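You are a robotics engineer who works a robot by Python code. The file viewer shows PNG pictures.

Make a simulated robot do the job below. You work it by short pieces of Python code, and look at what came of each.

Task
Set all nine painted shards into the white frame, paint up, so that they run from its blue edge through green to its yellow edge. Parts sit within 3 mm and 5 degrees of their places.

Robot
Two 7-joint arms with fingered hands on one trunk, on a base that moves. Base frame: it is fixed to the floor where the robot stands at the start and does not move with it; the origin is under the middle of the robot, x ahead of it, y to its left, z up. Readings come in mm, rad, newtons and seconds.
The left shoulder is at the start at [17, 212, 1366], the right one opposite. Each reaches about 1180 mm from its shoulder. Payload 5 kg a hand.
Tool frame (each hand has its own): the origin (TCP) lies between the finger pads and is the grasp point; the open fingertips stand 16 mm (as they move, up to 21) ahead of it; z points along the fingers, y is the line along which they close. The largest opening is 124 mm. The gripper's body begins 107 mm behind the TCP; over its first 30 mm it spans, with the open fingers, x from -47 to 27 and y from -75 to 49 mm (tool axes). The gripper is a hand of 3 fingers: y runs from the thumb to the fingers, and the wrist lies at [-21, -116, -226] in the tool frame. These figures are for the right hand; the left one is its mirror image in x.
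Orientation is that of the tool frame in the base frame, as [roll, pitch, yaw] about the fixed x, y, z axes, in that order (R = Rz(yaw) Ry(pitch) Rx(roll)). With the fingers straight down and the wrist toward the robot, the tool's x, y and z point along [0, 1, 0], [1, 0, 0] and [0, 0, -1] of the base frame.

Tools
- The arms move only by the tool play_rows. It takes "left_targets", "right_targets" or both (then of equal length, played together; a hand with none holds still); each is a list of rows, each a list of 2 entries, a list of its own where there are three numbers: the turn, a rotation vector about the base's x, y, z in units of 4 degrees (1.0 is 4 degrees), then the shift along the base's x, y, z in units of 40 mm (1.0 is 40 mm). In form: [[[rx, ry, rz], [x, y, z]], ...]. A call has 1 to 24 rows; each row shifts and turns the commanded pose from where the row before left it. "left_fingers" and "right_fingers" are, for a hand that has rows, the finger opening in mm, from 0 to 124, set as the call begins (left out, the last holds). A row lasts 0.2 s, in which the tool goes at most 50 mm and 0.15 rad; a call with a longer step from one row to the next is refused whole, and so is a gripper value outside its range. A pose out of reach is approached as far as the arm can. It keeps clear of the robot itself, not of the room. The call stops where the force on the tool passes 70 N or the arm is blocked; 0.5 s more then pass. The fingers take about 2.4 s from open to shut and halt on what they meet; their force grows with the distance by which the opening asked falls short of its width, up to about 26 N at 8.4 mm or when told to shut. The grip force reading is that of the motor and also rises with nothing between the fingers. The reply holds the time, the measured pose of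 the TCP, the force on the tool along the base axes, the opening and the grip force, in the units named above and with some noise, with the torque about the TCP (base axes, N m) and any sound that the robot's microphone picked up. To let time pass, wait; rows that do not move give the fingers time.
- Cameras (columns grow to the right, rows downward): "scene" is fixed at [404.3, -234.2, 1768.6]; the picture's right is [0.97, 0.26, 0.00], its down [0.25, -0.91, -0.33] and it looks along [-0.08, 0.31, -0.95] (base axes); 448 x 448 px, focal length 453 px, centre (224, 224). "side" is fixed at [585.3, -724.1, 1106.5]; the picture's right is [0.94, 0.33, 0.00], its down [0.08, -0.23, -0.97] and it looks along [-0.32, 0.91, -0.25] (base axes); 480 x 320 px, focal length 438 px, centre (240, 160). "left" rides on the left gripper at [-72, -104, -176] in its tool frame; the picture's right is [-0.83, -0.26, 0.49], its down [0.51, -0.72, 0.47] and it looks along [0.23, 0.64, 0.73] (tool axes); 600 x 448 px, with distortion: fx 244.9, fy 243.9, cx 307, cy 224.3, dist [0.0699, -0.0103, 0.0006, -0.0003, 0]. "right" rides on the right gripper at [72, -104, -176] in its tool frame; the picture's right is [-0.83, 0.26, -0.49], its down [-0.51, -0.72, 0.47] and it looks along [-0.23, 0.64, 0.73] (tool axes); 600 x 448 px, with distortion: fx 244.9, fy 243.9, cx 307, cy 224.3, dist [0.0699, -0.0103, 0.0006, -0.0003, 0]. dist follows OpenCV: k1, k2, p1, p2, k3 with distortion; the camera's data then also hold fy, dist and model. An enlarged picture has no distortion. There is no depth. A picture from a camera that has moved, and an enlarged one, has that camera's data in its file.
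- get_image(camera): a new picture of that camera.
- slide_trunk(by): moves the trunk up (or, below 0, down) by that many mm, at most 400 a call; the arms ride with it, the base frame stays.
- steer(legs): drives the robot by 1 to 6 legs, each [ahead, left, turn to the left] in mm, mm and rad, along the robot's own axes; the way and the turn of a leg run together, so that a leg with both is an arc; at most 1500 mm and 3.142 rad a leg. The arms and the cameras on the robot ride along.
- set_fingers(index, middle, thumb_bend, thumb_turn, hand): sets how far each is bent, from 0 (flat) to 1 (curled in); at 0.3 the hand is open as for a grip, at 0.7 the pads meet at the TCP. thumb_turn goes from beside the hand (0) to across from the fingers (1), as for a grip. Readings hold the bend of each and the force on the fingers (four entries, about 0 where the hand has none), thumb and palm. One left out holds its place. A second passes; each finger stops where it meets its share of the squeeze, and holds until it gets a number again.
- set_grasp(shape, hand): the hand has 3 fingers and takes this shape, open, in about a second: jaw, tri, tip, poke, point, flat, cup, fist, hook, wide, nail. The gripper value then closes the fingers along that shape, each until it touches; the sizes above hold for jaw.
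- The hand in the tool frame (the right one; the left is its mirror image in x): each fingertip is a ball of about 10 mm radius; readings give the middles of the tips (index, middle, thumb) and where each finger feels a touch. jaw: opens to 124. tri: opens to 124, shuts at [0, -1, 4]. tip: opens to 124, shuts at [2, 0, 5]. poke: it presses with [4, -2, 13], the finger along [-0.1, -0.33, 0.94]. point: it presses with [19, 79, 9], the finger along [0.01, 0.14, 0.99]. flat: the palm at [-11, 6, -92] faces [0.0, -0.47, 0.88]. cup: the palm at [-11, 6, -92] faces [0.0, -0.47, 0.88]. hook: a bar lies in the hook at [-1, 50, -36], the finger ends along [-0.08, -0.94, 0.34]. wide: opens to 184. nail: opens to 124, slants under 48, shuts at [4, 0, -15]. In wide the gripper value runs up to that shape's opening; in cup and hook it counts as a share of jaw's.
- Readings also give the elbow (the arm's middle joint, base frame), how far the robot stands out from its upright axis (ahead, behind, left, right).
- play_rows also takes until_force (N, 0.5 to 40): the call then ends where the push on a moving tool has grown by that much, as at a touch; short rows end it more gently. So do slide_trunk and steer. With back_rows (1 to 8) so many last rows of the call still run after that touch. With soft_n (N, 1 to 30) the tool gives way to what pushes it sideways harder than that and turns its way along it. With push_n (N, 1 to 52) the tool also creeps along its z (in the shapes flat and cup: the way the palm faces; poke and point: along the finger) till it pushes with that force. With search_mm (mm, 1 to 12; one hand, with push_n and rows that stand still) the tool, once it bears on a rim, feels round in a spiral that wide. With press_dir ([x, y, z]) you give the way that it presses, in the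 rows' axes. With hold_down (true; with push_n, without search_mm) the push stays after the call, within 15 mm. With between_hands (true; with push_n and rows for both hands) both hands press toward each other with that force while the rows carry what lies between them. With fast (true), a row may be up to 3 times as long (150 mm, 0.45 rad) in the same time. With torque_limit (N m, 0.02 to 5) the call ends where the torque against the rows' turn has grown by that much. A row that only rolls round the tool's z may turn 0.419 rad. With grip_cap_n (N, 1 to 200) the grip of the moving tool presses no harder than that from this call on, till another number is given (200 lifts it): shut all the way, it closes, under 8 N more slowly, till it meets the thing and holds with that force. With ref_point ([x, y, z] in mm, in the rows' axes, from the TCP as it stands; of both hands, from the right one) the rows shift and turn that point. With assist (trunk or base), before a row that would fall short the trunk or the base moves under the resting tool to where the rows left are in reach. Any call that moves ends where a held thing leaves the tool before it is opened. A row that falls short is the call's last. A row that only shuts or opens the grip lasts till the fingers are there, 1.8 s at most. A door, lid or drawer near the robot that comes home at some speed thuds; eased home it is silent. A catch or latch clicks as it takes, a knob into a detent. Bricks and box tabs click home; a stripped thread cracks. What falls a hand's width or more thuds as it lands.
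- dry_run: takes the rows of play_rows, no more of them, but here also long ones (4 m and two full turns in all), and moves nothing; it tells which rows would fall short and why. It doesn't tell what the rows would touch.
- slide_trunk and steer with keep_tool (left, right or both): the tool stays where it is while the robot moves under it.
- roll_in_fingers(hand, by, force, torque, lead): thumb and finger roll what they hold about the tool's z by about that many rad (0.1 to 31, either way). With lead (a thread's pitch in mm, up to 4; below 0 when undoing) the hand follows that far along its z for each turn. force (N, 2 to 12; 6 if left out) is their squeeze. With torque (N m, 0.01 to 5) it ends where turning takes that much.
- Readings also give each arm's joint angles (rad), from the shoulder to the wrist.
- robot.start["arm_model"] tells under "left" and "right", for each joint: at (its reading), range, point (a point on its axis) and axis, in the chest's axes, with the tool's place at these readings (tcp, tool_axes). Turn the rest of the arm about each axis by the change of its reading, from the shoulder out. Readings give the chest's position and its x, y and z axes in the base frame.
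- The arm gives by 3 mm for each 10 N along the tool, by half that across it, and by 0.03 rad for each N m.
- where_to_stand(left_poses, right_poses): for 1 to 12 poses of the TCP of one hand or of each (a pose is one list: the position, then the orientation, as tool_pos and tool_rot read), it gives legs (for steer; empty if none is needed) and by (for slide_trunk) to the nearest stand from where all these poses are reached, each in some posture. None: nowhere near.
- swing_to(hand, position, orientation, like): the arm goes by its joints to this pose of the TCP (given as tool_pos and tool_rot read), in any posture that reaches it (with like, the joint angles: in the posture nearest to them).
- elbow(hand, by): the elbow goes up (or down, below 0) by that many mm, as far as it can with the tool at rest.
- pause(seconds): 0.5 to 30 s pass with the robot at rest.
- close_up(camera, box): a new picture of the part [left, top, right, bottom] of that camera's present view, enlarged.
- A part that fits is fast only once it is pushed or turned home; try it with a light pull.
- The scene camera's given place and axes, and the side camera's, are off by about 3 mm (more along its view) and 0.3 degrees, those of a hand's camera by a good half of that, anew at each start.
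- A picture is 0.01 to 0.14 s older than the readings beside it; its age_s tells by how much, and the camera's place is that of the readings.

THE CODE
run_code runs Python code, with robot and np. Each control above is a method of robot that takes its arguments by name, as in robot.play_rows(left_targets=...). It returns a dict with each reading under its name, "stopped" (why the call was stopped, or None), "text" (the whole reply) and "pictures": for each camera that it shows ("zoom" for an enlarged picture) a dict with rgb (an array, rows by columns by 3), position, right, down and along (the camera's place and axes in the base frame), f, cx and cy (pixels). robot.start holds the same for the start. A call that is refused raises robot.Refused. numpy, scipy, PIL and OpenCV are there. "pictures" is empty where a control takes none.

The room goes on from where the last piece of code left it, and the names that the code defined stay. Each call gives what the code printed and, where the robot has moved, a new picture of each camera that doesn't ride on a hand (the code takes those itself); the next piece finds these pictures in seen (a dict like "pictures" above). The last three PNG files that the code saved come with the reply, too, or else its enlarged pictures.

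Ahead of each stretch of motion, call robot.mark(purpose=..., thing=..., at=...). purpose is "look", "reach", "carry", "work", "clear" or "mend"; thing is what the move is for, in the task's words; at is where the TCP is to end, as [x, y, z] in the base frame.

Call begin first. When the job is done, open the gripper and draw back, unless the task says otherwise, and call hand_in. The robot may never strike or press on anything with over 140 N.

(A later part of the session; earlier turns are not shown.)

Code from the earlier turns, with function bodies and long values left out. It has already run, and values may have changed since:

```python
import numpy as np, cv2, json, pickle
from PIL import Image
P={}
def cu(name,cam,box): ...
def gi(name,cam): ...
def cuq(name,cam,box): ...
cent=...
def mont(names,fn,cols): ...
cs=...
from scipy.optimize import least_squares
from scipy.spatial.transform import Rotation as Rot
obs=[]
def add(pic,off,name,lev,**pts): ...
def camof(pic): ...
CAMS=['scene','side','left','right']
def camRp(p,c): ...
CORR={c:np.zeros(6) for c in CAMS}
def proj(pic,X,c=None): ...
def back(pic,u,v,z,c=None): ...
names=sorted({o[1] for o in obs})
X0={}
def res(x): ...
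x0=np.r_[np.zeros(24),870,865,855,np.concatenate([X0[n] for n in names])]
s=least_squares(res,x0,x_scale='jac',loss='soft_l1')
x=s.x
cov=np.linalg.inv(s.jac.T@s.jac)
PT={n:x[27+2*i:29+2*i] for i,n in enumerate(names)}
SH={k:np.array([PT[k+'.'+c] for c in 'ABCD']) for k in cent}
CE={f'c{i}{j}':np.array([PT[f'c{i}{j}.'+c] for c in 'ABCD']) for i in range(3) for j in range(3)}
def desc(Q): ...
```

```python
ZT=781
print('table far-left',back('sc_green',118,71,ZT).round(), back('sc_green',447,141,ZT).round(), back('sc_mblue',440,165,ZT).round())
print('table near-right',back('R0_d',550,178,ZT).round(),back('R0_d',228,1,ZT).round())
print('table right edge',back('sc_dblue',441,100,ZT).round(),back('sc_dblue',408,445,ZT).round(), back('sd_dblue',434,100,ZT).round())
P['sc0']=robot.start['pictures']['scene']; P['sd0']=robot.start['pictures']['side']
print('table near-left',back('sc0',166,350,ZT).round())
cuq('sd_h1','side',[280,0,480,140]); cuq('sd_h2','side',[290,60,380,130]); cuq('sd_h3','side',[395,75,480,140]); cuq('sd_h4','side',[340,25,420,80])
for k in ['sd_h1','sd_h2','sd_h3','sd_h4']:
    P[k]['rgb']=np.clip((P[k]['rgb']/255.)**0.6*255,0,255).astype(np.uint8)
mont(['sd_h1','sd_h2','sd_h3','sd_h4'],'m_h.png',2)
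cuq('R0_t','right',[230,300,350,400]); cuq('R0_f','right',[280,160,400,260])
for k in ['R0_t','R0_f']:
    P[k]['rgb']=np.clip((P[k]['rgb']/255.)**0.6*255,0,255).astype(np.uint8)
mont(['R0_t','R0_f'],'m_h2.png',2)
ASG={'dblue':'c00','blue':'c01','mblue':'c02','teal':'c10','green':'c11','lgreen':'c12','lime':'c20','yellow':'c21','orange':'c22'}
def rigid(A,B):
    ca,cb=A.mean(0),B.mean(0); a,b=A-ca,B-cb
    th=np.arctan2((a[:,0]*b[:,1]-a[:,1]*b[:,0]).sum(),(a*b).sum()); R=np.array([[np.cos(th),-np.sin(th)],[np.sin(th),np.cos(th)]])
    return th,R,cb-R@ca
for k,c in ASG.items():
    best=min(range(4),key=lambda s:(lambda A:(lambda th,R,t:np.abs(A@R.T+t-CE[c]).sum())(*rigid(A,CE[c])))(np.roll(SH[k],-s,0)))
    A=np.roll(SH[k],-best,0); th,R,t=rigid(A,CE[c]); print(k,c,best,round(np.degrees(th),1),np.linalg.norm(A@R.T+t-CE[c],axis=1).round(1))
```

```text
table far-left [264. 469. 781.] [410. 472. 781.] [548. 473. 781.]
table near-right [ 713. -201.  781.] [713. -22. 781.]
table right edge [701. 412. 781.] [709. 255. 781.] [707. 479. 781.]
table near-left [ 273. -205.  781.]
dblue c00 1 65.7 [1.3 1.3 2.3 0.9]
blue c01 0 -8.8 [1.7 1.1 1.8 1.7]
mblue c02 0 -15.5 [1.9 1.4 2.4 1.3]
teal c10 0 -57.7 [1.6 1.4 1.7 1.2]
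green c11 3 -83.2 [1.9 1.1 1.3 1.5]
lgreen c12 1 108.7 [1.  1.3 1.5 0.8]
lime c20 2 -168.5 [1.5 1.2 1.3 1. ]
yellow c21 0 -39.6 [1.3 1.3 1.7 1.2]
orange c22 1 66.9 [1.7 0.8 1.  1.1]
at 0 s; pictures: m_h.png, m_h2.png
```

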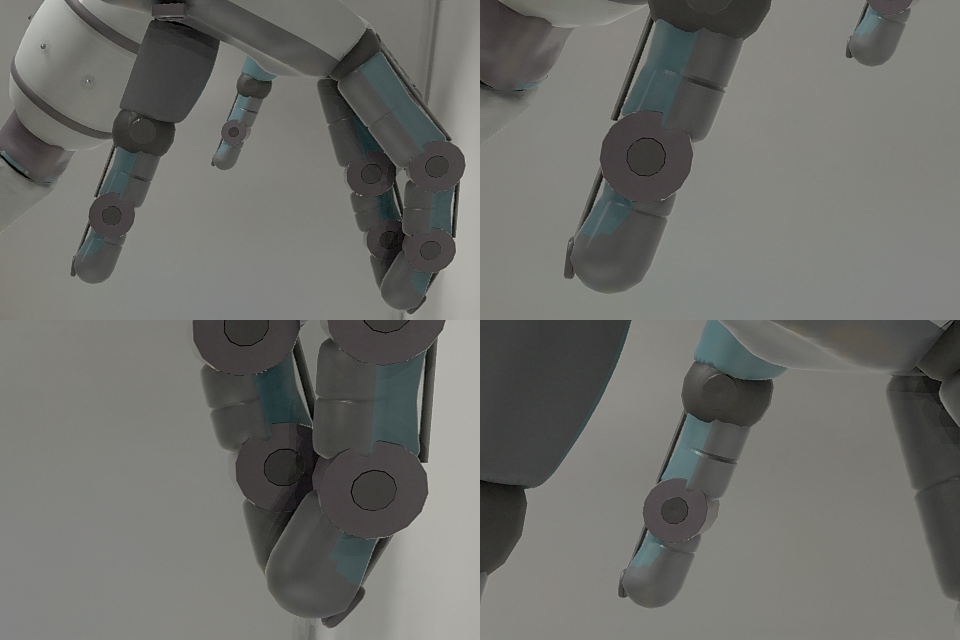

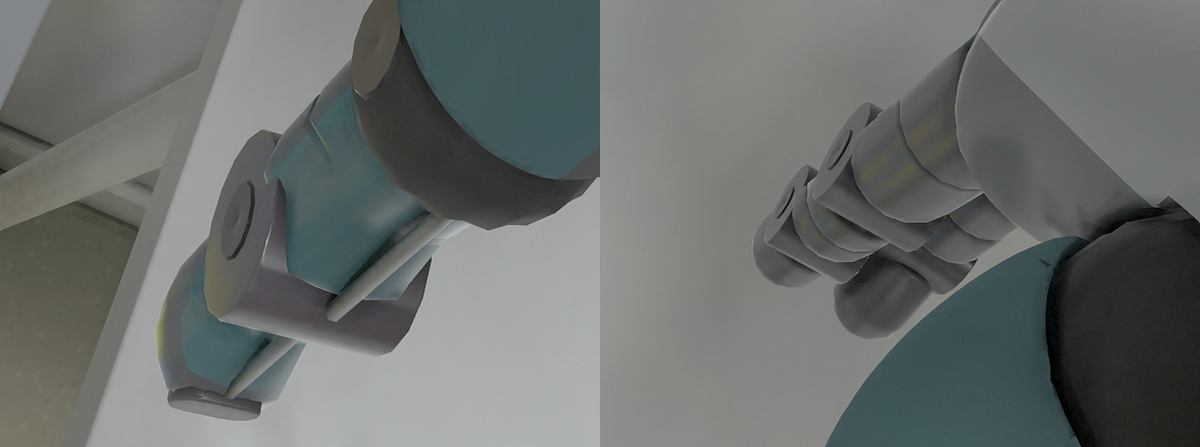

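```python
from scipy.ndimage import map_coordinates, gaussian_filter1d
FEAT={'white':(0,0,1.),'dblue':(-1,0,1.),'blue':(-1,0,1.),'mblue':(-1,0,1.),'teal':(-1,1,0.),'green':(-1,1,0.),'lgreen':(-.5,1,-.5),'lime':(0,1,-1.),'yellow':(.5,.5,-1.),'orange':(1,0,-1.)}
def chroma(c): c=np.asarray(c,float); return c/(c.sum(-1,keepdims=True)+1e-6)
REF={}
for k in cent:
    u,v=proj('sd_'+k,np.r_[SH[k].mean(0),796.4])[0].astype(int); REF[k]=chroma(P['sd_'+k]['rgb'][v-4:v+4,u-15:u+15].reshape(-1,3).mean(0))
REF['white']=np.array([.342,.335,.323])
def edges(pic,A,B,inside,kind,search=6,step=6,margin=2.5,c=None,minc=10):
    """image edge points of 3D segment A-B; inside: 3D point on the painted/white side. returns (t,uv,normal)"""
    im=P[pic]['rgb']; H,W=im.shape[:2]
    if 'F'+kind not in P[pic]: P[pic]['F'+kind]=im.astype(np.float32)@np.array(FEAT[kind],np.float32)
    F=P[pic]['F'+kind]
    R_,t_=camRp(P[pic],CORR[camof(pic)] if c is None else c)
    if min((A-t_)@R_[:,2],(B-t_)@R_[:,2])<30: return []
    a,b,q=proj(pic,np.array([A,B,inside]),c); L=np.linalg.norm(b-a); Lm=np.linalg.norm(B-A)
    if L<10 or L>8000: return []
    d=(b-a)/L; n=np.array([d[1],-d[0]]); n*=-np.sign((q-a)@n)
    ts=np.linspace(margin/Lm,1-margin/Lm,max(3,int(L/step))); U=proj(pic,A+ts[:,None]*(B-A),c); out=[]
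    ss=np.arange(-search-5,search+5.01,.5); al=np.arange(-2,3)
    for t,u in zip(ts,U):
        if not(search+7<u[0]<W-search-7 and search+7<u[1]<H-search-7): continue
        G=u+ss[:,None,None]*n+al[None,:,None]*d-.5
        pr=map_coordinates(F,[G[...,1],G[...,0]],order=1).mean(1); g=-gaussian_filter1d(pr,1.6,order=1)
        i=10+np.argmax(g[10:-10])
        if i<=10 or i>=len(g)-11 or pr[i-5]-pr[i+5]<minc: continue
        s_=ss[i]+.5*.5*(g[i-1]-g[i+1])/(g[i-1]-2*g[i]+g[i+1]-1e-9); e=u+s_*n
        ins=np.round(e-4*n-.5).astype(int); col=im[ins[1]-1:ins[1]+2,ins[0]-1:ins[0]+2].reshape(-1,3).mean(0)
        if np.linalg.norm(chroma(col)-REF[kind])>(.035 if kind=='white' else .13): continue
        if kind=='white' and col.mean()<85: continue
        out.append((t,e,n))
    return out
def z3(Q,z): return np.c_[Q,np.full(len(Q),z)]
CE['out']=np.array([PT['frame.'+k] for k in ['FL','FR','NR','NL']])
def poly_obs(pic,Q,kind,hole=False,**kw):
    O=[]; c=Q.mean(0)
    for i in range(4):
        A,B=Q[i],Q[(i+1)%4]; m=(A+B)/2; ins=m+(c-m)*(-.05 if hole else .05)
        e=edges(pic,A,B,ins,kind,**kw)
        if len(e)>=3: O.append((i,np.array([x[0] for x in e]),np.array([x[1] for x in e]),np.array([x[2] for x in e])))
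    return O
def poly_res(pic,Q,O,c=None):
    r=[]
    for i,t,e,n in O:
        u=proj(pic,Q[i]+t[:,None]*(Q[(i+1)%4]-Q[i]),c); r.append(((u-e)*n).sum(1))
    return np.concatenate(r) if r else np.zeros(0)
ZS,ZF=796.4,793.5
pics0=[p for p in P if p[:3] in('sc_','sd_','R0_','L0_') and p not in('sc_frame','sc_far','sc_near','sd_all','sd_h1','sd_h2','sd_h3','sd_h4','R0_t','R0_f')]
EO=[]
for p in pics0:
    for k in SH:
        O=poly_obs(p,z3(SH[k],ZS),k,search=4)
        if O: EO.append((p,k,O))
    for k in CE:
        O=poly_obs(p,z3(CE[k],ZF),'white',hole=(k!='out'),search=4)
        if O: EO.append((p,k,O))
print(len(EO),sum(len(o[1]) for e in EO for o in e[2]))
keys=list(SH)+list(CE)
def resE(x,detail=False):
    cs={c:x[6*i:6*i+6] for i,c in enumerate(CAMS)}; zs,zf=x[24:26]; Q=x[28:].reshape(-1,4,2); r=[]
    for p,k,O in EO:
        rr=poly_res(p,z3(Q[keys.index(k)],zs if k in SH else zf),O,cs[camof(p)])+x[26 if k in SH else 27]
        r.append(rr/1.0)
    if detail: return r
    for c in CAMS:
        s=1 if c in('scene','side') else .6
        r+=[cs[c][:3]/(np.array([2,2,4])*s),cs[c][3:]/(np.radians(.25)*s)]
    return np.concatenate(r)
x0=np.r_[np.concatenate([CORR[c] for c in CAMS]),ZS,ZF,0,0,np.concatenate([({**SH,**CE})[k].ravel() for k in keys])]
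import time; t0=time.time()
s=least_squares(resE,x0,x_scale='jac',loss='cauchy',f_scale=.7,max_nfev=12); x=s.x; print(time.time()-t0)
print('med',np.median(np.abs(s.fun)), 'Z',x[24:28])
for i,c in enumerate(CAMS): print(c,x[6*i:6*i+3].round(1),np.degrees(x[6*i+3:6*i+6]).round(2))
Qn=dict(zip(keys,x[28:].reshape(-1,4,2)))
for k in keys: print(k,Qn[k].round(1).tolist(),*desc(Qn[k]))
for (p,k,O),r in zip(EO,resE(x,True)):
    j=0
    for i,t,e,n in O:
        m=np.median(r[j:j+len(t)]); j+=len(t)
        if abs(m)>1: print(p,k,i,len(t),round(m,1))
```

```text
150 9473
7.575385093688965
med 0.5554607696831285 Z [796.4 793.5   0.    0. ]
scene [ 0.8 -2.6  1.8] [ 0.02  0.08 -0.19]
side [-1.   0.7  5.3] [-0.12 -0.16  0.18]
left [-0.6 -0.5  0.5] [ 0.07  0.02 -0.01]
right [0.8 1.  0.5] [ 0.01 -0.03 -0.07]
green [[322.3, 430.4], [356.7, 438.4], [368.5, 374.1], [291.9, 356.6]] [35.3 65.4 78.6 79.8] [125.4  87.4  92.4  54.8]
mblue [[405.9, 415.7], [486.2, 454.5], [523.0, 402.1], [418.7, 371.0]] [ 89.3  64.  108.9  46.5] [99.8 99.3 71.5 89.4]
yellow [[421.2, 286.7], [477.4, 353.2], [520.4, 301.4], [449.9, 270.4]] [87.1 67.3 77.  32.9] [ 79.3  79.9  74.  126.8]
dblue [[591.3, 351.2], [631.0, 369.5], [651.0, 325.8], [603.0, 279.2]] [43.7 48.1 66.9 73. ] [105.5  89.8 109.5  55.1]
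lgreen [[328.4, -4.2], [374.9, -3.4], [373.2, -69.7], [307.2, -70.3]] [46.5 66.3 66.  69.4] [108.7  87.6  92.   71.6]
teal [[438.4, -53.7], [474.9, 5.5], [538.2, -9.0], [478.6, -62.5]] [69.6 64.9 80.1 41.1] [ 70.6 108.7  54.8 125.8]
orange [[570.7, -60.4], [620.3, -15.1], [630.1, -87.5], [590.0, -105.1]] [67.2 73.1 43.8 48.7] [109.1  55.3 106.   89.6]
blue [[303.5, -120.8], [379.8, -129.4], [395.7, -158.7], [314.7, -186.9]] [76.7 33.4 85.8 67.1] [ 74.  124.9  80.7  80.4]
lime [[430.2, -114.7], [519.3, -117.1], [528.2, -181.3], [421.4, -160.6]] [ 89.1  64.9 108.8  46.7] [99.4 99.5 71.1 90.1]
c00 [[321.0, 221.7], [370.7, 222.6], [394.5, 156.8], [321.5, 177.2]] [49.7 70.  75.8 44.5] [ 90.3 108.9  54.5 106.4]
c01 [[321.4, 168.3], [397.5, 147.6], [409.5, 114.6], [322.3, 98.8]] [78.8 35.1 88.6 69.5] [ 74.1 125.2  80.4  80.4]
c02 [[322.2, 90.7], [411.8, 106.8], [434.8, 43.6], [323.2, 41.9]] [ 91.1  67.2 111.6  48.8] [98.9 99.8 70.9 90.4]
c10 [[379.3, 222.7], [450.7, 223.8], [472.8, 159.9], [394.0, 182.0]] [71.4 67.5 81.8 43.2] [ 71.  108.2  55.3 125.6]
c11 [[397.1, 172.7], [476.5, 150.5], [488.7, 116.6], [424.1, 96.4]] [82.5 36.  67.7 81. ] [ 54.9 125.5  87.5  92.1]
c12 [[426.8, 88.8], [491.2, 109.2], [513.8, 44.6], [442.9, 43.8]] [67.6 68.5 70.9 47.8] [ 87.9  91.7  71.4 109. ]
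c20 [[459.3, 223.6], [570.4, 224.7], [571.1, 176.3], [481.6, 161.0]] [111.1  48.4  90.7  66.5] [71.  90.2 99.  99.9]
c21 [[484.3, 152.7], [571.1, 168.1], [571.8, 98.2], [496.1, 119.8]] [88.1 69.9 78.7 34.9] [ 80.4  80.5  73.5 125.6]
c22 [[499.6, 110.3], [572.0, 90.0], [572.5, 45.3], [522.5, 44.6]] [75.1 44.7 50.  69.5] [ 55.1 106.3  90.1 108.4]
out [[306.9, 235.7], [584.0, 239.0], [586.7, 31.6], [309.7, 28.3]] [277.1 207.4 277.1 207.4] [89.9 90.1 89.9 90.1]
sc_green green 1 22 1.7
sc_green green 3 28 1.3
sc_green mblue 3 16 1.9
sc_mblue mblue 3 16 1.9
sc_yellow green 1 3 1.8
sc_yellow mblue 3 9 2.2
sc_yellow yellow 3 13 2.6
sc_dblue dblue 0 17 1.1
sc_dblue dblue 1 18 1.7
sc_dblue dblue 2 26 1.2
sc_dblue dblue 3 27 1.3
sc_lgreen lgreen 0 20 1.0
sc_lgreen lgreen 2 30 1.7
sc_lgreen blue 0 11 1.2
sc_lgreen out 3 3 -1.2
sc_teal teal 2 25 1.3
sc_teal teal 3 9 2.1
sc_teal orange 3 9 1.8
sc_orange teal 2 13 1.3
sc_orange orange 0 30 1.2
sc_orange orange 3 23 1.8
sc_blue lgreen 1 4 1.1
sc_blue lgreen 2 17 1.7
sc_blue blue 0 35 1.4
sc_blue blue 1 16 1.6
sc_f0 yellow 3 3 3.1
sc_f1 c20 2 39 1.0
sc_f2 lgreen 3 7 1.2
sc_f3 teal 0 11 1.1
sc_f3 c20 2 39 1.0
sd_green green 1 6 2.0
sd_green mblue 3 4 1.5
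sd_green yellow 3 9 1.2
sd_mblue green 1 6 1.9
sd_mblue mblue 3 4 1.5
sd_mblue yellow 3 9 1.3
sd_mblue c20 3 6 1.1
sd_yellow green 1 6 2.0
sd_yellow mblue 3 4 1.5
sd_yellow yellow 3 9 1.3
sd_yellow c20 3 11 1.3
sd_dblue dblue 2 20 1.0
sd_lgreen lgreen 1 17 1.1
sd_lgreen lgreen 2 35 1.6
sd_lgreen blue 1 6 1.5
sd_teal teal 2 39 1.5
sd_teal teal 3 21 1.6
sd_teal c02 1 6 -1.2
sd_teal c12 3 6 1.3
sd_orange orange 1 21 1.4
sd_orange orange 2 27 1.4
sd_orange orange 3 18 1.9
sd_blue lgreen 1 4 1.4
sd_blue lgreen 2 28 1.5
sd_blue blue 1 10 1.6
sd_lime lime 1 21 1.2
sd_lime lime 2 71 1.4
R0_a teal 1 34 1.0
R0_a teal 2 19 1.6
R0_a orange 0 26 1.5
R0_a orange 3 20 1.5
R0_b teal 2 40 1.7
R0_b teal 3 33 1.8
R0_b orange 3 14 1.8
R0_b lime 0 49 1.0
R0_c teal 2 12 1.4
R0_c teal 3 7 1.2
R0_c lime 3 25 1.1
R0_d orange 0 26 1.4
R0_d orange 3 23 1.5
L0_a c20 0 30 1.3
L0_b c10 1 35 1.1
L0_b c20 0 41 1.0
L0_b c20 3 33 1.1
L0_c yellow 2 16 2.0
L0_c dblue 2 22 1.8
L0_c dblue 3 25 2.0
L0_c c20 0 39 1.3
L0_d orange 0 23 2.3
sd_f0 yellow 3 3 1.2
sd_f1 yellow 3 8 1.1
sd_f1 teal 2 19 1.4
sd_f1 c20 3 9 1.0
at 0 s; pictures: none, as the robot has not moved
```

```python
def gn(f,x0,eps,nprior=0,it=8,c=1.0,ret=False):
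    x=np.array(x0,float); eps=np.broadcast_to(eps,x.shape)
    for k in range(it):
        r=f(x); J=np.empty((len(r),len(x)))
        for i in range(len(x)):
            y=x.copy(); y[i]+=eps[i]; J[:,i]=(f(y)-r)/eps[i]
        cc=c*(3 if k<2 else 1); w=1/(1+(r/cc)**2)
        if nprior: w[-nprior:]=1
        H=J.T@(J*w[:,None])+np.diag(1e-12/eps**2*1e-2); x-=np.linalg.solve(H,J.T@(w*r))
    return (x,f(x),np.linalg.inv(H)) if ret else x
eps=np.r_[np.tile([1e-3]*3+[1e-6]*3,4),np.full(len(x0)-24,1e-3)]
def resE2(x):
    x=x.copy(); b=x[26:28].copy(); r=resE(x); r[:-24]*=.3
    return np.r_[r,b/.3]
x,r,C=gn(resE2,x0,eps,nprior=26,it=7,c=.2,ret=True)
print('med px',np.median(np.abs(r))/.3, 'Z',x[24:28],np.sqrt(np.diag(C))[24:32].round(2))
for i,c in enumerate(CAMS): print(c,x[6*i:6*i+3].round(1),np.degrees(x[6*i+3:6*i+6]).round(2))
Qn=dict(zip(keys,x[28:].reshape(-1,4,2)))
for k in keys: print(k,Qn[k].round(1).tolist(),*desc(Qn[k]))
for (p,k,O),r in zip(EO,resE(x,True)):
    j=0
    for i,t,e,n in O:
        m=np.median(r[j:j+len(t)]); j+=len(t)
        if abs(m)>.6 and len(t)>8: print(p,k,i,len(t),round(m,1))
```

```text
med px 0.07411549626453112 Z [ 7.96395211e+02  7.93079161e+02 -6.26506687e-02  2.01068795e-01] [1.76 1.77 0.16 0.11 1.69 2.2  1.55 2.14]
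scene [ 0.2 -0.8  1. ] [ 0.12  0.13 -0.22]
side [-1.   0.6  4.1] [-0.13 -0.15  0.16]
left [-0.6 -0.4  1.1] [ 0.08 -0.02 -0.  ]
right [0.7 0.5 0.4] [ 0.01  0.01 -0.07]
green [[323.3, 431.4], [356.3, 438.7], [368.0, 374.8], [292.7, 358.2]] [33.7 65.  77.1 79.4] [125.1  88.   92.   54.9]
mblue [[406.7, 416.6], [486.4, 455.4], [523.3, 403.0], [419.8, 372.4]] [ 88.6  64.1 107.9  46.1] [99.5 99.2 71.3 90. ]
yellow [[422.0, 288.9], [477.7, 353.6], [520.5, 302.3], [450.5, 271.5]] [85.4 66.8 76.5 33.4] [ 80.8  80.5  74.  124.8]
dblue [[592.4, 351.7], [630.9, 369.8], [651.1, 326.8], [603.9, 281.0]] [42.5 47.5 65.8 71.6] [106.   89.9 109.   55.1]
lgreen [[329.2, -4.1], [375.1, -3.9], [373.1, -69.1], [307.4, -69.5]] [45.9 65.3 65.6 68.9] [108.7  87.9  92.1  71.3]
teal [[439.3, -52.9], [475.4, 5.4], [537.8, -8.9], [478.9, -62.0]] [68.6 64.  79.3 40.6] [ 71.1 108.8  54.9 125.1]
orange [[571.8, -60.3], [620.8, -15.5], [630.2, -87.3], [591.0, -104.4]] [66.4 72.3 42.8 48.1] [108.9  55.1 106.1  90. ]
blue [[304.0, -121.1], [379.8, -129.8], [395.5, -159.0], [315.1, -186.7]] [76.2 33.1 85.  66.5] [ 73.9 124.9  80.7  80.5]
lime [[430.9, -114.8], [519.7, -117.4], [528.3, -181.2], [421.9, -160.3]] [ 88.9  64.4 108.5  46.3] [99.6 99.3 71.2 89.9]
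c00 [[320.8, 222.7], [371.2, 223.3], [394.7, 157.1], [321.3, 177.4]] [50.4 70.2 76.1 45.3] [ 90.  108.8  55.  106.1]
c01 [[321.5, 169.4], [397.7, 148.4], [409.7, 114.7], [322.4, 99.0]] [79.1 35.8 88.8 70.4] [ 73.9 125.   80.6  80.6]
c02 [[322.5, 91.3], [412.3, 107.4], [434.9, 43.7], [323.1, 42.3]] [ 91.2  67.6 111.8  49. ] [99.5 99.3 71.2 90. ]
c10 [[379.4, 223.4], [451.2, 224.3], [473.9, 160.1], [393.9, 182.3]] [71.8 68.1 83.  43.6] [ 71.2 108.8  54.9 125. ]
c11 [[396.9, 173.6], [477.1, 151.2], [489.2, 117.0], [424.2, 96.5]] [83.2 36.2 68.1 81.7] [ 54.9 125.1  88.   92. ]
c12 [[426.8, 89.4], [491.7, 109.7], [514.8, 44.7], [442.9, 43.8]] [68.1 69.  71.9 48.3] [ 88.   92.1  71.2 108.7]
c20 [[459.4, 224.4], [571.0, 225.8], [571.7, 176.8], [481.9, 160.7]] [111.7  49.   91.2  67.5] [71.2 90.  99.4 99.4]
c21 [[484.6, 153.4], [571.8, 169.1], [572.7, 98.7], [496.5, 119.7]] [88.6 70.3 79.1 35.7] [ 80.7  80.6  73.9 124.9]
c22 [[499.7, 110.8], [572.8, 90.7], [573.4, 45.5], [522.9, 44.8]] [75.8 45.2 50.4 70. ] [ 55.2 106.1  90.1 108.6]
out [[306.9, 236.3], [584.7, 239.7], [587.3, 32.0], [309.5, 28.5]] [277.8 207.8 277.8 207.8] [90. 90. 90. 90.]
at 0 s; pictures: none, as the robot has not moved
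```

```python
for i,c in enumerate(CAMS): CORR[c]=x[6*i:6*i+6].copy()
ZS,ZF=x[24:26]; ZT=781.0
for k in SH: SH[k]=Qn[k].copy()
for k in CE: CE[k]=Qn[k].copy()
def gam(n,g=.6): return np.clip((P[n]['rgb']/255.)**g*255,0,255).astype(np.uint8)
def montg(names,fn,cols,g=.6):
    ims=[gam(n,g) for n in names]; h=max(i.shape[0] for i in ims); w=max(i.shape[1] for i in ims)
    M=np.zeros((((len(ims)+cols-1)//cols)*h,cols*w,3),np.uint8)
    for i,im in enumerate(ims): M[(i//cols)*h:(i//cols)*h+im.shape[0],(i%cols)*w:(i%cols)*w+im.shape[1]]=im
    Image.fromarray(M).save(fn)
cuq('sc_w1','scene',[130,120,230,220]); cuq('sc_w2','scene',[350,80,448,178]); cuq('sc_w3','scene',[0,228,220,448]); cuq('sc_w4','scene',[228,228,448,448])
montg(['sc_w1','sc_w2','sc_w3','sc_w4'],'m_w.png',2)
cuq('L0_w','left',[230,280,390,448]); montg(['L0_w','R0','sd0','sc0'],'m_w2.png',2)
```

```text
at 0 s; pictures: m_w.png, m_w2.png
```

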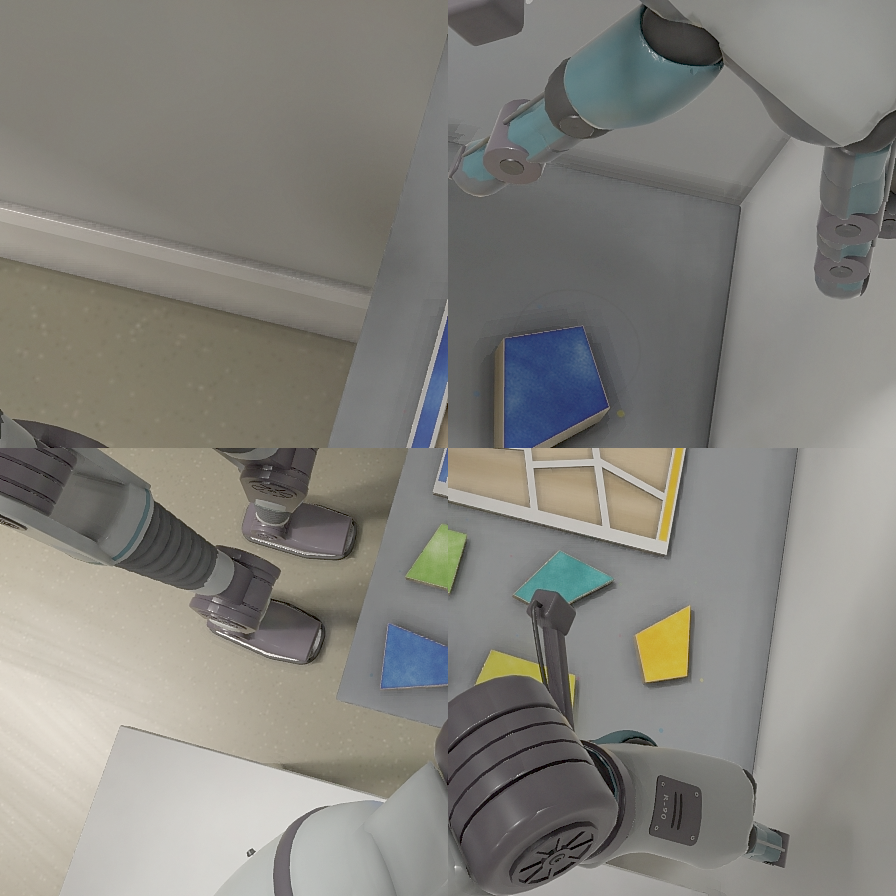

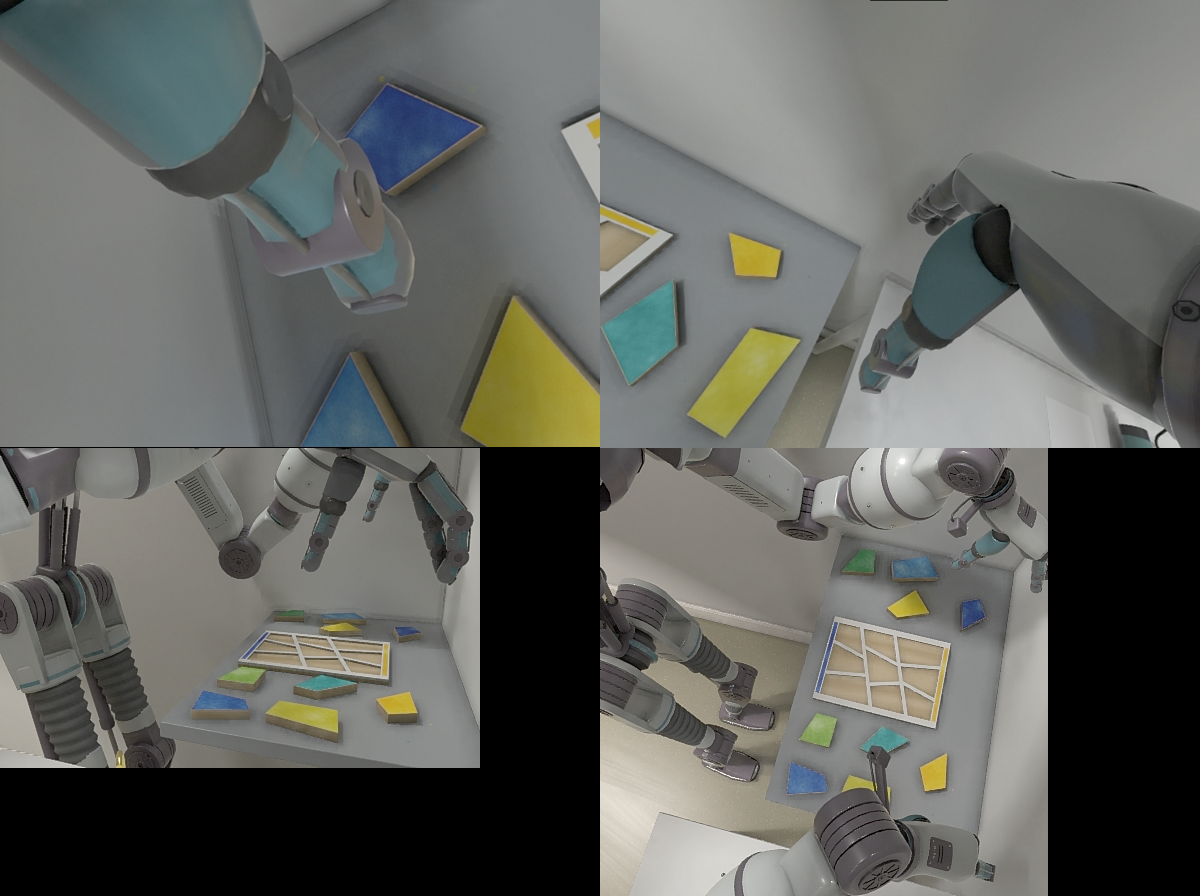

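```python
print('floor line',back('sc_w1',0,258,0).round(),back('sc_w1',354,343,0).round())
for z in (80,100,120): print('baseboard top',z,back('sc_w1',0,201,z).round(),back('sc_w1',370,289,z).round())
print('corner',back('sc_w2',292,208,ZT).round())
def ray(pic,u,v):
    R,t=camRp(P[pic],CORR[camof(pic)]); q=back(pic,u,v,t[2]-100 ); d=q-t; d/=np.linalg.norm(d)
    if d@R[:,2]<0: d=-d
    return t,d
# room corner line from scene & side
for pic,(u,v) in [('sc_w2',(292,203)),('sc_w2',(335,140)),('sd0',(444,160)),('sd0',(458,60))]:
    t,d=ray(pic,u,v); print(pic,[(y,(t+d*(y-t[1])/d[1]).round().tolist()) for y in (475,490,505)])
for z in (700,750,800,850): print(z,back('sc_w3',122,278,z).round(),back('sc_w3',385,350,z).round(),back('R0',290,273,z).round(),back('R0',228,440,z).round())
AM=robot.start['arm_model']; CH=np.array(robot.start['chest position']); CA=np.array(robot.start['chest axes']).T
print(CA, CH+CA@np.array(AM['left']['tcp']), CH+CA.T@np.array(AM['left']['tcp']))
```

```text
floor line [-194.  456.    0.] [156. 461.   0.]
baseboard top 80 [-186.  479.   80.] [166. 484.  80.]
baseboard top 100 [-179.  471.  100.] [169. 476. 100.]
baseboard top 120 [-172.  463.  120.] [172. 467. 120.]
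corner [706. 474. 781.]
sc_w2 [(475, [705.0, 475.0, 784.0]), (490, [711.0, 490.0, 763.0]), (505, [718.0, 505.0, 743.0])]
sc_w2 [(475, [703.0, 475.0, 844.0]), (490, [709.0, 490.0, 825.0]), (505, [716.0, 505.0, 805.0])]
sd0 [(475, [708.0, 475.0, 823.0]), (490, [710.0, 490.0, 820.0]), (505, [711.0, 505.0, 816.0])]
sd0 [(475, [713.0, 475.0, 1073.0]), (490, [715.0, 490.0, 1072.0]), (505, [717.0, 505.0, 1072.0])]
700 [  42. -295.  700.] [ 344. -290.  700.] [ 740. -303.  700.] [ 440. -300.  700.]
750 [  59. -292.  750.] [ 347. -287.  750.] [ 713. -287.  750.] [ 442. -285.  750.]
800 [  76. -290.  800.] [ 350. -285.  800.] [ 685. -271.  800.] [ 444. -269.  800.]
850 [  93. -287.  850.] [ 352. -282.  850.] [ 657. -255.  850.] [ 446. -253.  850.]
[[ 0.9836  0.      0.1803]
 [ 0.      1.      0.    ]
 [-0.1803  0.      0.9836]] [ 593.70129  266.9     1059.11918] [ 664.84767  266.9     1290.55226]
at 0 s; pictures: none, as the robot has not moved
```

```python
def Rz(a): return Rot.from_euler('z',a).as_matrix()
R0t=np.array([[0,1,0],[1,0,0],[0,0,-1.]]).T
def Rpsi(d): return Rz(np.radians(d))@R0t
def fk(h,q,CHp=None,CAx=None):
    m=AM[h]; CHp=CH if CHp is None else CHp; CAx=CA if CAx is None else CAx
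    R=np.eye(3); t=np.zeros(3); pts=[]; ax=[]
    for i in range(7):
        p=np.array(m['point'][i]); a=np.array(m['axis'][i]); a=a/np.linalg.norm(a)
        pts.append(R@p+t); ax.append(R@a)
        Ri=Rot.from_rotvec(a*(q[i]-m['at'][i])).as_matrix(); t=t+R@(p-Ri@p); R=R@Ri
    return CHp+CAx@(R@m['tcp']+t), CAx@R@np.array(m['tool_axes']).T, CHp+np.array(pts)@CAx.T, np.array(ax)@CAx.T
def jac(h,q):
    p,R,pts,ax=fk(h,q); return p,R,pts,np.vstack([np.cross(ax,p-pts).T,ax.T*300])
def ik(h,p,R,q0,it=40):
    q=np.array(q0,float); rg=np.array(AM[h]['range'])
    for _ in range(it):
        pp,RR,pts,J=jac(h,q); U,_,Vt=np.linalg.svd(R@RR.T); e=np.r_[p-pp,Rot.from_matrix(U@Vt).as_rotvec()*300]
        if np.linalg.norm(e)<.2: break
        d=J.T@np.linalg.solve(J@J.T+100*np.eye(6),e); d*=min(1,.4/np.abs(d).max()); q=np.clip(q+d,rg[:,0]+.03,rg[:,1]-.03)
    return q,np.linalg.norm(e)
def centroid(Q):
    x,y=Q.T; c=x*np.roll(y,-1)-np.roll(x,-1)*y; return np.array([((x+np.roll(x,-1))*c).sum(),((y+np.roll(y,-1))*c).sum()])/(3*c.sum())
SHIFT={'dblue':1,'blue':0,'mblue':0,'teal':0,'green':3,'lgreen':1,'lime':2,'yellow':0,'orange':1}
def offs(Q,d):
    # offset polygon (clockwise) outward by d
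    L=[]
    for i in range(4):
        e=Q[(i+1)%4]-Q[i]; n=np.array([-e[1],e[0]])/np.linalg.norm(e); L.append((n,n@Q[i]+d))
    return np.array([np.linalg.solve([L[i-1][0],L[i][0]],[L[i-1][1],L[i][1]]) for i in range(4)])
S0={k:np.roll(SH[k],-SHIFT[k],0) for k in SH}; ROT={}
for k,c in ASG.items():
    best=min(np.arange(1,2,.05),key=lambda d:(lambda A:(lambda th,R,t:np.abs(A@R.T+t-CE[c]).sum())(*rigid(A,CE[c])))(offs(S0[k],d)))
    A=offs(S0[k],best); th,R,t=rigid(A,CE[c]); ROT[k]=np.degrees(th)
    e=np.roll(CE[c],-1,0)-CE[c]; nrm=np.degrees(np.arctan2(e[:,0],-e[:,1]))
    print(k,c,'inset',round(best,2),'rot',ROT[k].round(1),np.linalg.norm(A@R.T+t-CE[c],axis=1).round(2),'normals cell',nrm.round(1),'pick',((nrm-ROT[k]+180)%360-180).round(1),centroid(S0[k]).round(1),centroid(CE[c]).round(1))
rng=np.random.default_rng(0)
def survey(h,p,psi,n=25):
    rg=np.array(AM[h]['range']); out=[]
    for _ in range(n):
        q,e=ik(h,np.r_[p],Rpsi(psi),rng.uniform(rg[:,0],rg[:,1])*.6+.4*np.array(AM[h]['at']),30)
        if e<1: out.append((fk(h,q)[2][3].round(),q.round(2)))
    return out
for h,p,psi in [('left',[335,400,805],103),('left',[446,134,810],20),('left',[458,411,805],35),('left',[619,331,805],25),('left',[352,195,810],90),('right',[475,-143,805],-101),('right',[520,196,810],-80),('left',[475,-143,805],88),('left',[520,196,810],-80)]:
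    o=survey(h,p,psi); print(h,p,psi,len(o))
    for e,q in sorted(o,key=lambda a:a[0][2])[::3]: print('   ',e,q)
```

```text
dblue c00 inset 1.7 rot 65.5 [0.11 0.01 0.04 0.1 ] normals cell [  90.7   19.6 -105.4 -179.3] pick [  25.3  -45.9 -170.9  115.3] [618.9 330. ] [354.  193.4]
blue c01 inset 1.55 rot -8.8 [0.03 0.04 0.07 0.01] normals cell [  74.6   19.6  -79.8 -179.3] pick [  83.5   28.4  -71.  -170.4] [ 344.  -150.5] [358.1 132.2]
mblue c02 inset 1.6 rot -15.7 [0.03 0.1  0.06 0.04] normals cell [ 100.2   19.5  -89.3 -179.3] pick [ 115.9   35.2  -73.6 -163.6] [461.7 412. ] [375.8  70.5]
teal c10 inset 1.55 rot -57.5 [0.05 0.03 0.03 0.06] normals cell [  90.7   19.5 -105.5 -160.5] pick [ 148.2   77.   -48.  -103. ] [484.6 -27.5] [427.4 197.1]
green c11 inset 1.6 rot -82.9 [0.03 0.04 0.03 0.04] normals cell [  74.4   19.5  -72.5 -160.5] pick [157.3 102.4  10.4 -77.6] [334.5 396.3] [442.2 134.6]
lgreen c12 inset 1.4 rot 109.2 [0.02 0.04 0.07 0.03] normals cell [ 107.4   19.6  -89.3 -160.5] pick [ -1.7 -89.6 161.6  90.3] [345.8 -38.6] [471.1  72.2]
lime c20 inset 1.4 rot -168.1 [0.05 0.1  0.04 0.07] normals cell [  90.7    0.8  -79.8 -160.5] pick [-101.1  168.9   88.3    7.7] [ 477.6 -144.5] [518.4 197.6]
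yellow c21 inset 1.4 rot -39.1 [0.01 0.07 0.03 0.06] normals cell [ 100.2    0.7 -105.4 -160.5] pick [ 139.3   39.8  -66.3 -121.4] [470.9 307.5] [536.1 135.9]
orange c22 inset 1.35 rot 67.1 [0.09 0.08 0.03 0.1 ] normals cell [  74.6    0.7  -89.2 -160.6] pick [   7.5  -66.4 -156.3  132.3] [604.2 -64.5] [540.2  74.6]
left [335, 400, 805] 103 9
    [-58. 143. 897.] [-0.05 -0.17  0.28  2.23 -0.76 -1.81  1.24]
    [-20.  53. 915.] [ 0.02 -0.37  0.42  2.23 -0.88 -1.64  1.08]
    [-20.  53. 915.] [ 0.02 -0.37  0.42  2.23 -0.88 -1.64  1.08]
left [446, 134, 810] 20 22
    [-67. 252. 895.] [-0.07  0.11 -0.31  2.25 -0.37 -1.46  0.63]
    [-53. 290. 897.] [-0.04  0.19 -0.36  2.25 -0.34 -1.49  0.71]
    [ -9. 373. 914.] [ 0.05  0.38 -0.51  2.25 -0.26 -1.56  0.93]
    [-94.  38. 933.] [-0.15 -0.37 -0.04  2.25 -0.47 -1.24  0.14]
    [-94.  38. 933.] [-0.15 -0.37 -0.04  2.25 -0.47 -1.24  0.14]
    [ 66. 462. 958.] [ 0.24  0.6  -0.75  2.25 -0.14 -1.61  1.21]
    [ 126.  507. 1002.] [ 0.42  0.72 -0.98  2.25 -0.05 -1.63  1.42]
    [ 260.  544. 1118.] [ 0.96  0.84 -1.59  2.25  0.15 -1.61  1.84]
left [458, 411, 805] 35 20
    [-23. 171. 889.] [ 0.03 -0.12  0.45  2.17 -0.13 -1.34  0.13]
    [  5. 120. 895.] [ 0.09 -0.23  0.54  2.17 -0.15 -1.32 -0.01]
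    [-69. 304. 902.] [-0.08  0.17  0.26  2.17 -0.05 -1.37  0.47]
    [-79. 375. 925.] [-0.11  0.34  0.16  2.17 -0.01 -1.37  0.65]
    [-78. 441. 955.] [-0.13  0.49  0.07  2.17  0.03 -1.37  0.82]
    [ -50.  550. 1031.] [-0.12  0.79 -0.12  2.17  0.11 -1.35  1.15]
    [  84.  663. 1215.] [ 0.48  1.29 -1.03  2.17  0.22 -1.24  1.77]
left [619, 331, 805] 25 23
    [ 86. 258. 893.] [ 0.25  0.09  0.12  1.89 -0.12 -1.35  0.32]
    [ 82. 297. 898.] [ 0.24  0.17  0.05  1.89 -0.08 -1.36  0.42]
    [ 81. 347. 909.] [ 0.24  0.29 -0.04  1.89 -0.03 -1.37  0.54]
    [ 85. 397. 928.] [ 0.25  0.41 -0.14  1.89  0.03 -1.37  0.67]
    [ 91. 433. 946.] [ 0.27  0.5  -0.22  1.89  0.07 -1.37  0.77]
    [ 126.  531. 1024.] [ 0.4   0.77 -0.53  1.89  0.21 -1.32  1.09]
    [ 155.  569. 1075.] [ 0.54  0.89 -0.76  1.89  0.27 -1.28  1.26]
    [ 215.  605. 1172.] [ 0.94  1.03 -1.31  1.89  0.36 -1.19  1.55]
left [352, 195, 810] 90 15
    [-84. 155. 900.] [-0.11 -0.1  -0.27  2.22 -0.89 -1.98  1.45]
    [-84. 155. 900.] [-0.11 -0.1  -0.27  2.22 -0.89 -1.98  1.45]
    [-88. 140. 903.] [-0.12 -0.13 -0.25  2.22 -0.91 -1.95  1.43]
    [-99.  35. 935.] [-0.16 -0.37 -0.12  2.22 -1.06 -1.73  1.28]
    [-99.  35. 935.] [-0.16 -0.37 -0.12  2.22  2.08  1.73 -1.86]
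right [475, -143, 805] -101 10
    [ 50. -52. 914.] [ 0.17 -0.33 -0.15  1.89 -1.04 -1.98  1.53]
    [ 47. -33. 921.] [ 0.17 -0.37 -0.12  1.89 -1.08 -1.94  1.51]
    [ 47. -33. 921.] [ 0.17 -0.37 -0.12  1.89 -1.08 -1.94  1.51]
    [ 491. -286. 1388.] [ 1.86  0.2  -2.54  1.89 -1.59  1.27  0.24]
right [520, 196, 810] -80 2
    [ 436. -120. 1149.] [ 1.29 -0.12 -1.77  1.33 -2.13  1.98 -0.21]
left [475, -143, 805] 88 0
left [520, 196, 810] -80 15
    [102. 271. 897.] [ 0.29  0.11  0.12  1.85  0.78 -1.84 -1.26]
    [109. 460. 964.] [ 0.32  0.56 -0.27  1.85  1.14 -1.44 -0.98]
    [119. 495. 991.] [ 0.36  0.66 -0.38  1.85  1.2  -1.34 -0.94]
    [ 149.  553. 1054.] [ 0.49  0.84 -0.64  1.85  1.33 -1.13 -0.87]
    [ 201.  599. 1148.] [ 0.83  1.   -1.12  1.85 -1.65  0.86  2.33]
at 0 s; pictures: none, as the robot has not moved
```

```python
ST=dict(robot.start)
def pose(h,r=None):
    r=ST if r is None else r
    return np.array(r[h+'_tool_pos'],float),Rot.from_euler('xyz',r[h+'_tool_rot']).as_matrix()
def psi_of(R): return np.degrees(np.arctan2(R[1,1],R[0,1]))
def dry(h,way,n=3):
    p,R=pose(h); ps=psi_of(R); rows=[]
    for q,a in way:
        for i in range(n): rows.append([[0,0,float((a-ps)/4/n)],[float(v) for v in (np.array(q)-p)/40/n]])
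        p=np.array(q,float); ps=a
    r=robot.dry_run(**{h+'_targets':rows}); return r
r=dry('right',[([478,-144,860],175),([478,-144,805],175),([478,-144,860],175),([518,198,850],7),([518,198,810],7)],4); print(r)
r=dry('left',[([335,396,860],5),([335,396,805],5),([442,135,850],-78),([442,135,810],-78)],4); print(r['text'])
r=dry('right',[([478,-144,860],-101),([478,-144,805],-101),([518,198,850],91)],4); print(r['text'])
r=dry('left',[([335,396,860],102),([335,396,805],102)],4); print(r['text'])
r=dry('right',[([335,396,860],102),([335,396,805],102)],4); print(r['text'])
print(robot.where_to_stand(right_poses=[[478,-144,805,3.1416,0,np.radians(90+175)],[518,198,810,3.1416,0,np.radians(97)]]))
```

```text
{'stopped': None, 'text': 'every row is in reach\nright fingertips at the last pose, as now bent (base frame): [[588.0, 215.0, 806.0], [592.0, 191.0, 805.0], [447.0, 189.0, 808.0]]', 'every row is in reach': '', 'right fingertips at the last pose, as now bent (base frame)': [[588.0, 215.0, 806.0], [592.0, 191.0, 805.0], [447.0, 189.0, 808.0]], 'pictures': {}}
every row is in reach
left fingertips at the last pose, as now bent (base frame): [[449.0, 64.0, 806.0], [473.0, 70.0, 805.0], [428.0, 206.0, 808.0]]
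right hand would fall short: row 9, 10, 11, 12 (row 9: the arm would meet the robot's body; short by 64.0 mm and 0.611 rad; another posture of the arm reaches the last pose; with assist the robot looks for a place from which the rows are in reach)
right fingertips at the last pose, as now bent (base frame): [[509.0, 268.0, 846.0], [534.0, 270.0, 845.0], [520.0, 126.0, 848.0]]
every row is in reach
left fingertips at the last pose, as now bent (base frame): [[330.0, 468.0, 801.0], [305.0, 463.0, 800.0], [351.0, 326.0, 803.0]]
right hand would fall short: row 4, 5, 6, 7, 8 (row 4: the arm would meet the other arm; short by 70.0 mm and 0.175 rad; the last pose is in reach with the trunk moved by -350.0 mm; with assist the robot looks for a place from which the rows are in reach)
right fingertips at the last pose, as now bent (base frame): [[312.0, 464.0, 801.0], [336.0, 470.0, 800.0], [351.0, 326.0, 803.0]]
{'stopped': None, 'text': 'legs: []\nby: 0.0', 'legs': [], 'by': 0.0, 'pictures': {}}
at 0 s; pictures: scene, side
```

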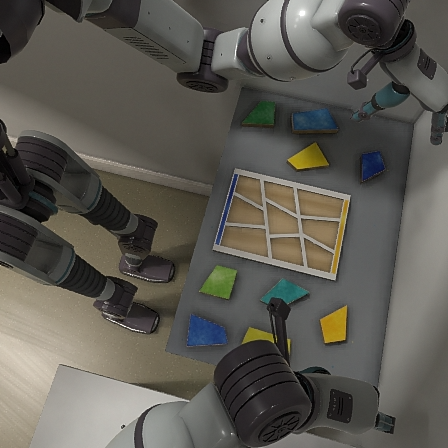

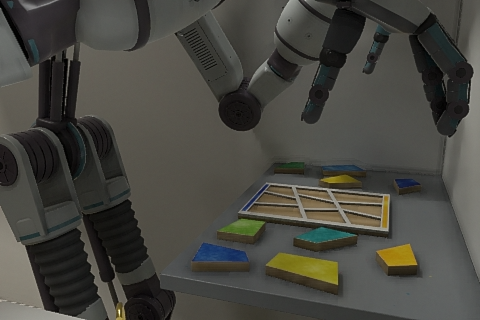

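```python
from scipy.spatial import cKDTree
INSET=0.5
WOOD={k:offs(S0[k],INSET) for k in S0}
CMD={h:pose(h,robot.start) for h in('left','right')}
LOG=[]
def upd(r):
    for k,v in r.items():
        if k not in('pictures','text'): ST[k]=v
    LOG.append({k:v for k,v in r.items() if k!='pictures'})
def show(h,r=None):
    r=ST if r is None else r; p,R=pose(h,r)
    print(h,'t',r.get('time'),'stop',r.get('stopped'),'pos',p,'psi',round(psi_of(R),2),'tilt',np.degrees(R[:2,2]).round(2),'F',r[h+'_force'],'gap',r[h+'_finger_gap'],'grip',r[h+'_finger_force'],r[h+'_finger forces'],'\n   tips',r[h+'_fingertips'],'q',r[h+'_joint angles'],'elbow',r[h+'_elbow'],'chest',r['chest position'],r['robot x, y, heading'])
def tips(h,r=None):
    r=ST if r is None else r; p,R=pose(h,r); return p+np.array(r[h+'_fingertips'])@R.T
def bez(C,s):
    C=[np.array(c,float) for c in C]
    from math import comb
    n=len(C)-1; return sum(comb(n,i)*((1-s)**(n-i)*s**i)[:,None]*C[i] for i in range(n+1))
def mkrows(h,ctrl,psi,n=None,turn=(0,1),vmax=42,wmax=.135,Rend=None,frm=None):
    """Bezier from the commanded pose through control points; yaw goes to psi (deg, unwrapped)"""
    p0,R0=CMD[h] if frm is None else frm; ps0=psi_of(R0)
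    if h=='right' and ps0<-130: ps0+=360
    s=np.linspace(0,1,400); B=bez([p0]+list(ctrl),s); L=np.r_[0,np.cumsum(np.linalg.norm(np.diff(B,axis=0),axis=1))]
    u=np.clip((L/max(L[-1],1e-6)-turn[0])/(turn[1]-turn[0]),0,1) if L[-1]>1e-6 else s
    Rend=Rpsi(psi) if Rend is None else Rend
    d0=Rot.from_matrix(R0@Rpsi(ps0).T).as_rotvec(); d1=Rot.from_matrix(Rend@Rpsi(psi).T).as_rotvec()
    ang=np.radians(abs(psi-ps0))+np.linalg.norm(d1-d0)
    cost=np.r_[0,np.cumsum(np.maximum(np.diff(L)/vmax,np.diff(u)*ang/wmax))]
    for m in range(max(1,int(cost[-1])) if n is None else n,80):
        w=np.ones(m); w[0]=.55; w[-1]=.4
        if m>5: w[-2]=.8
        if cost[-1]/w.sum()*w.max()<=1.0: break
    c=np.r_[0,np.cumsum(w)]/w.sum()*cost[-1]; ii=np.interp(c,cost,np.arange(400))
    Pp=np.array([np.interp(ii,np.arange(400),B[:,j]) for j in range(3)]).T; U=np.interp(ii,np.arange(400),u); U[0]=0; U[-1]=1
    Rs=[Rot.from_rotvec(d0+(d1-d0)*a).as_matrix()@Rpsi(ps0+(psi-ps0)*a) for a in U]
    rows=[[(np.degrees(Rot.from_matrix(Rs[i+1]@Rs[i].T).as_rotvec())/4).tolist(),((Pp[i+1]-Pp[i])/40).tolist()] for i in range(m)]
    return rows
def after(h,rows,frm=None):
    p,R=CMD[h] if frm is None else frm
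    for w,d in rows: p=p+np.array(d)*40; R=Rot.from_rotvec(np.radians(np.array(w)*4)).as_matrix()@R
    return p,R
def play(h,rows,fingers=None,quiet=False,**kw):
    for i in range(0,len(rows),24):
        a={h+'_targets':rows[i:i+24],**kw}
        if fingers is not None and i==0: a[h+'_fingers']=float(fingers)
        r=robot.play_rows(**a); upd(r)
        CMD[h]=after(h,rows[i:i+24]) if not r['stopped'] else pose(h,r)
        if r['stopped'] or 'short' in r['text']: print('!!',r['stopped'],[l for l in r['text'].split('\n') if not l.startswith(('left_','right_'))]); break
    if not quiet: show(h,r)
    return r
def hit(Q,c,d):
    out=[]
    for i in range(4):
        e=Q[(i+1)%4]-Q[i]; t,s=np.linalg.solve(np.c_[d,-e],Q[i]-c)
        if -0.0<=s<=1: out.append((t,i,s*np.linalg.norm(e),(1-s)*np.linalg.norm(e)))
    return sorted(out)
def grasp(h,Q,psi,lat=0.):
    """TCP xy, width, and contact margins; lat shifts along tool x"""
    a=np.radians(psi); y=np.array([np.cos(a),np.sin(a)]); xx=np.array([-y[1],y[0]]); sg=1 if h=='right' else -1
    G=offs(Q,10); com=centroid(Q); c=com+xx*(lat+sg*1.9); T=[]; info=[]
    for off,side in((8.5*sg,1),(-16*sg,1),(0,-1)):
        t,i,_,_=hit(G,c+xx*off,y)[-1 if side>0 else 0]; e=Q[(i+1)%4]-Q[i]; Le=np.linalg.norm(e); s_=(c+xx*off+t*y-Q[i])@e/Le
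        T.append(t); info.append((i,round(s_,1),round(Le-s_,1)))
    tf=(T[0]+T[1])/2
    return c+y*(tf+T[2])/2, tf-T[2]-20, round(T[0]-T[1],1), info
for psi in (7.5,12,16,20): print(psi,grasp('right',WOOD['orange'],psi,-2))
g,w,_,_=grasp('right',WOOD['orange'],15,-2)
robot.mark(purpose='reach',thing='orange shard',at=[float(g[0]),float(g[1]),803.])
rows=mkrows('right',[[g[0]-10,g[1]-20,940],[g[0],g[1],845]],15); print(len(rows))
r=play('right',rows,fingers=w+16); print(r['text']); print(r['pictures'].keys(), tips('right'))
gi('R1','right'); montg(['R1'],'R1.png',1,.7)
```

```text
7.5 (array([600.84967413, -64.99953114]), np.float64(53.42797843236828), np.float64(0.0), [(0, np.float64(38.9), np.float64(34.8)), (0, np.float64(63.4), np.float64(10.3)), (2, np.float64(42.8), np.float64(6.1))])
12 (array([601.1759182 , -65.20349427]), np.float64(52.47107275509387), np.float64(1.9), [(0, np.float64(36.2), np.float64(37.4)), (0, np.float64(60.8), np.float64(12.9)), (2, np.float64(39.6), np.float64(9.4))])
16 (array([601.45032831, -65.35176646]), np.float64(52.014742139662076), np.float64(3.7), [(0, np.float64(33.8), np.float64(39.9)), (0, np.float64(58.6), np.float64(15.1)), (2, np.float64(36.8), np.float64(12.1))])
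20 (array([601.71527708, -65.47090599]), np.float64(51.92117220891524), np.float64(5.4), [(0, np.float64(31.3), np.float64(42.4)), (0, np.float64(56.4), np.float64(17.3)), (2, np.float64(34.1), np.float64(14.8))])
8
right t 2.1 stop None pos [602.1 -66.4 844.9] psi 14.85 tilt [-0.21 -0.47] F [0.2, -1.1, 0.0] gap 68.2 grip 0.1 [0.0, 0.0, 0.0, 0.0, 0.0, 0.0] 
   tips [[8.8, 42.9, 4.9], [-14.5, 43.9, 4.5], [-0.6, -45.1, 4.2]] q [0.625, 0.581, -0.838, 1.965, 0.328, -1.288, 0.686] elbow [213.7, -451.8, 1004.0] chest [-2.1, 0.8, 1369.0] [-1.6, -0.8, -0.003]
time: 2.1
left_tool_pos: [592.4, 265.5, 1060.0]
left_tool_rot: [-3.141, 0.0, 1.571]
left_force: [0.3, 0.0, -0.2]
left_torque: [-0.01, 0.0, -0.03]
left_finger_gap: 123.8
left_finger_force: 0.0
left_shape: jaw
left_bend: [0.3, 0.3, 0.3, 0.97]
left_finger forces: [0.0, 0.0, 0.0, 0.1, 0.1, 0.0]
left_fingertips: [[-8.8, 71.4, 3.8], [16.6, 71.1, 5.5], [-0.2, -72.2, 2.0]]
left_joint angles: [0.515, 0.375, -0.031, 2.224, 0.361, -1.859, 0.26]
left_elbow: [196.8, 386.2, 956.3]
right_tool_pos: [602.1, -66.4, 844.9]
right_tool_rot: [-3.136, 0.007, 1.83]
right_force: [0.2, -1.1, 0.0]
right_torque: [0.01, -0.04, -0.02]
right_finger_gap: 68.2
right_finger_force: 0.1
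right_shape: jaw
right_bend: [0.48, 0.48, 0.48, 1.0]
right_finger forces: [0.0, 0.0, 0.0, 0.0, 0.0, 0.0]
right_fingertips: [[8.8, 42.9, 4.9], [-14.5, 43.9, 4.5], [-0.6, -45.1, 4.2]]
right_joint angles: [0.625, 0.581, -0.838, 1.965, 0.328, -1.288, 0.686]
right_elbow: [213.7, -451.8, 1004.0]
right joints allow a turn about the tool's z of: [1.92, -3.84]
trunk travel left (down, up): [-549.0, 15.0]
robot x, y, heading: [-1.6, -0.8, -0.003]
stands out: [692.0, 260.0, 466.0, 544.0]
chest position: [-2.1, 0.8, 1369.0]
chest axes: [[0.9837, 0.0, -0.1797], [0.0, 1.0, 0.0], [0.1797, 0.0, 0.9837]]
dict_keys([]) [[641.29350348 -46.9404124  839.69867947]
 [648.23343531 -69.20196111 840.2561696 ]
 [558.64543592 -78.5721147  840.95658973]]
R1 {'position': array([ 482.8,  -22.5, 1022.5]), 'right': array([ 0.4686, -0.7316,  0.4952]), 'down': array([-0.5703, -0.6786, -0.4627]), 'along': array([ 0.6746, -0.0657, -0.7353]), 'f': 244.9, 'cx': 307.0, 'cy': 224.3, 'fy': 243.9, 'dist': array([ 0.0699, -0.0103,  0.0006, -0.0003,  0.    ]), 'model': 'radial', 'age_s': 0.04, 'rgb': (448, 600, 3)}
at 2 s; pictures: scene, side, R1.png
```

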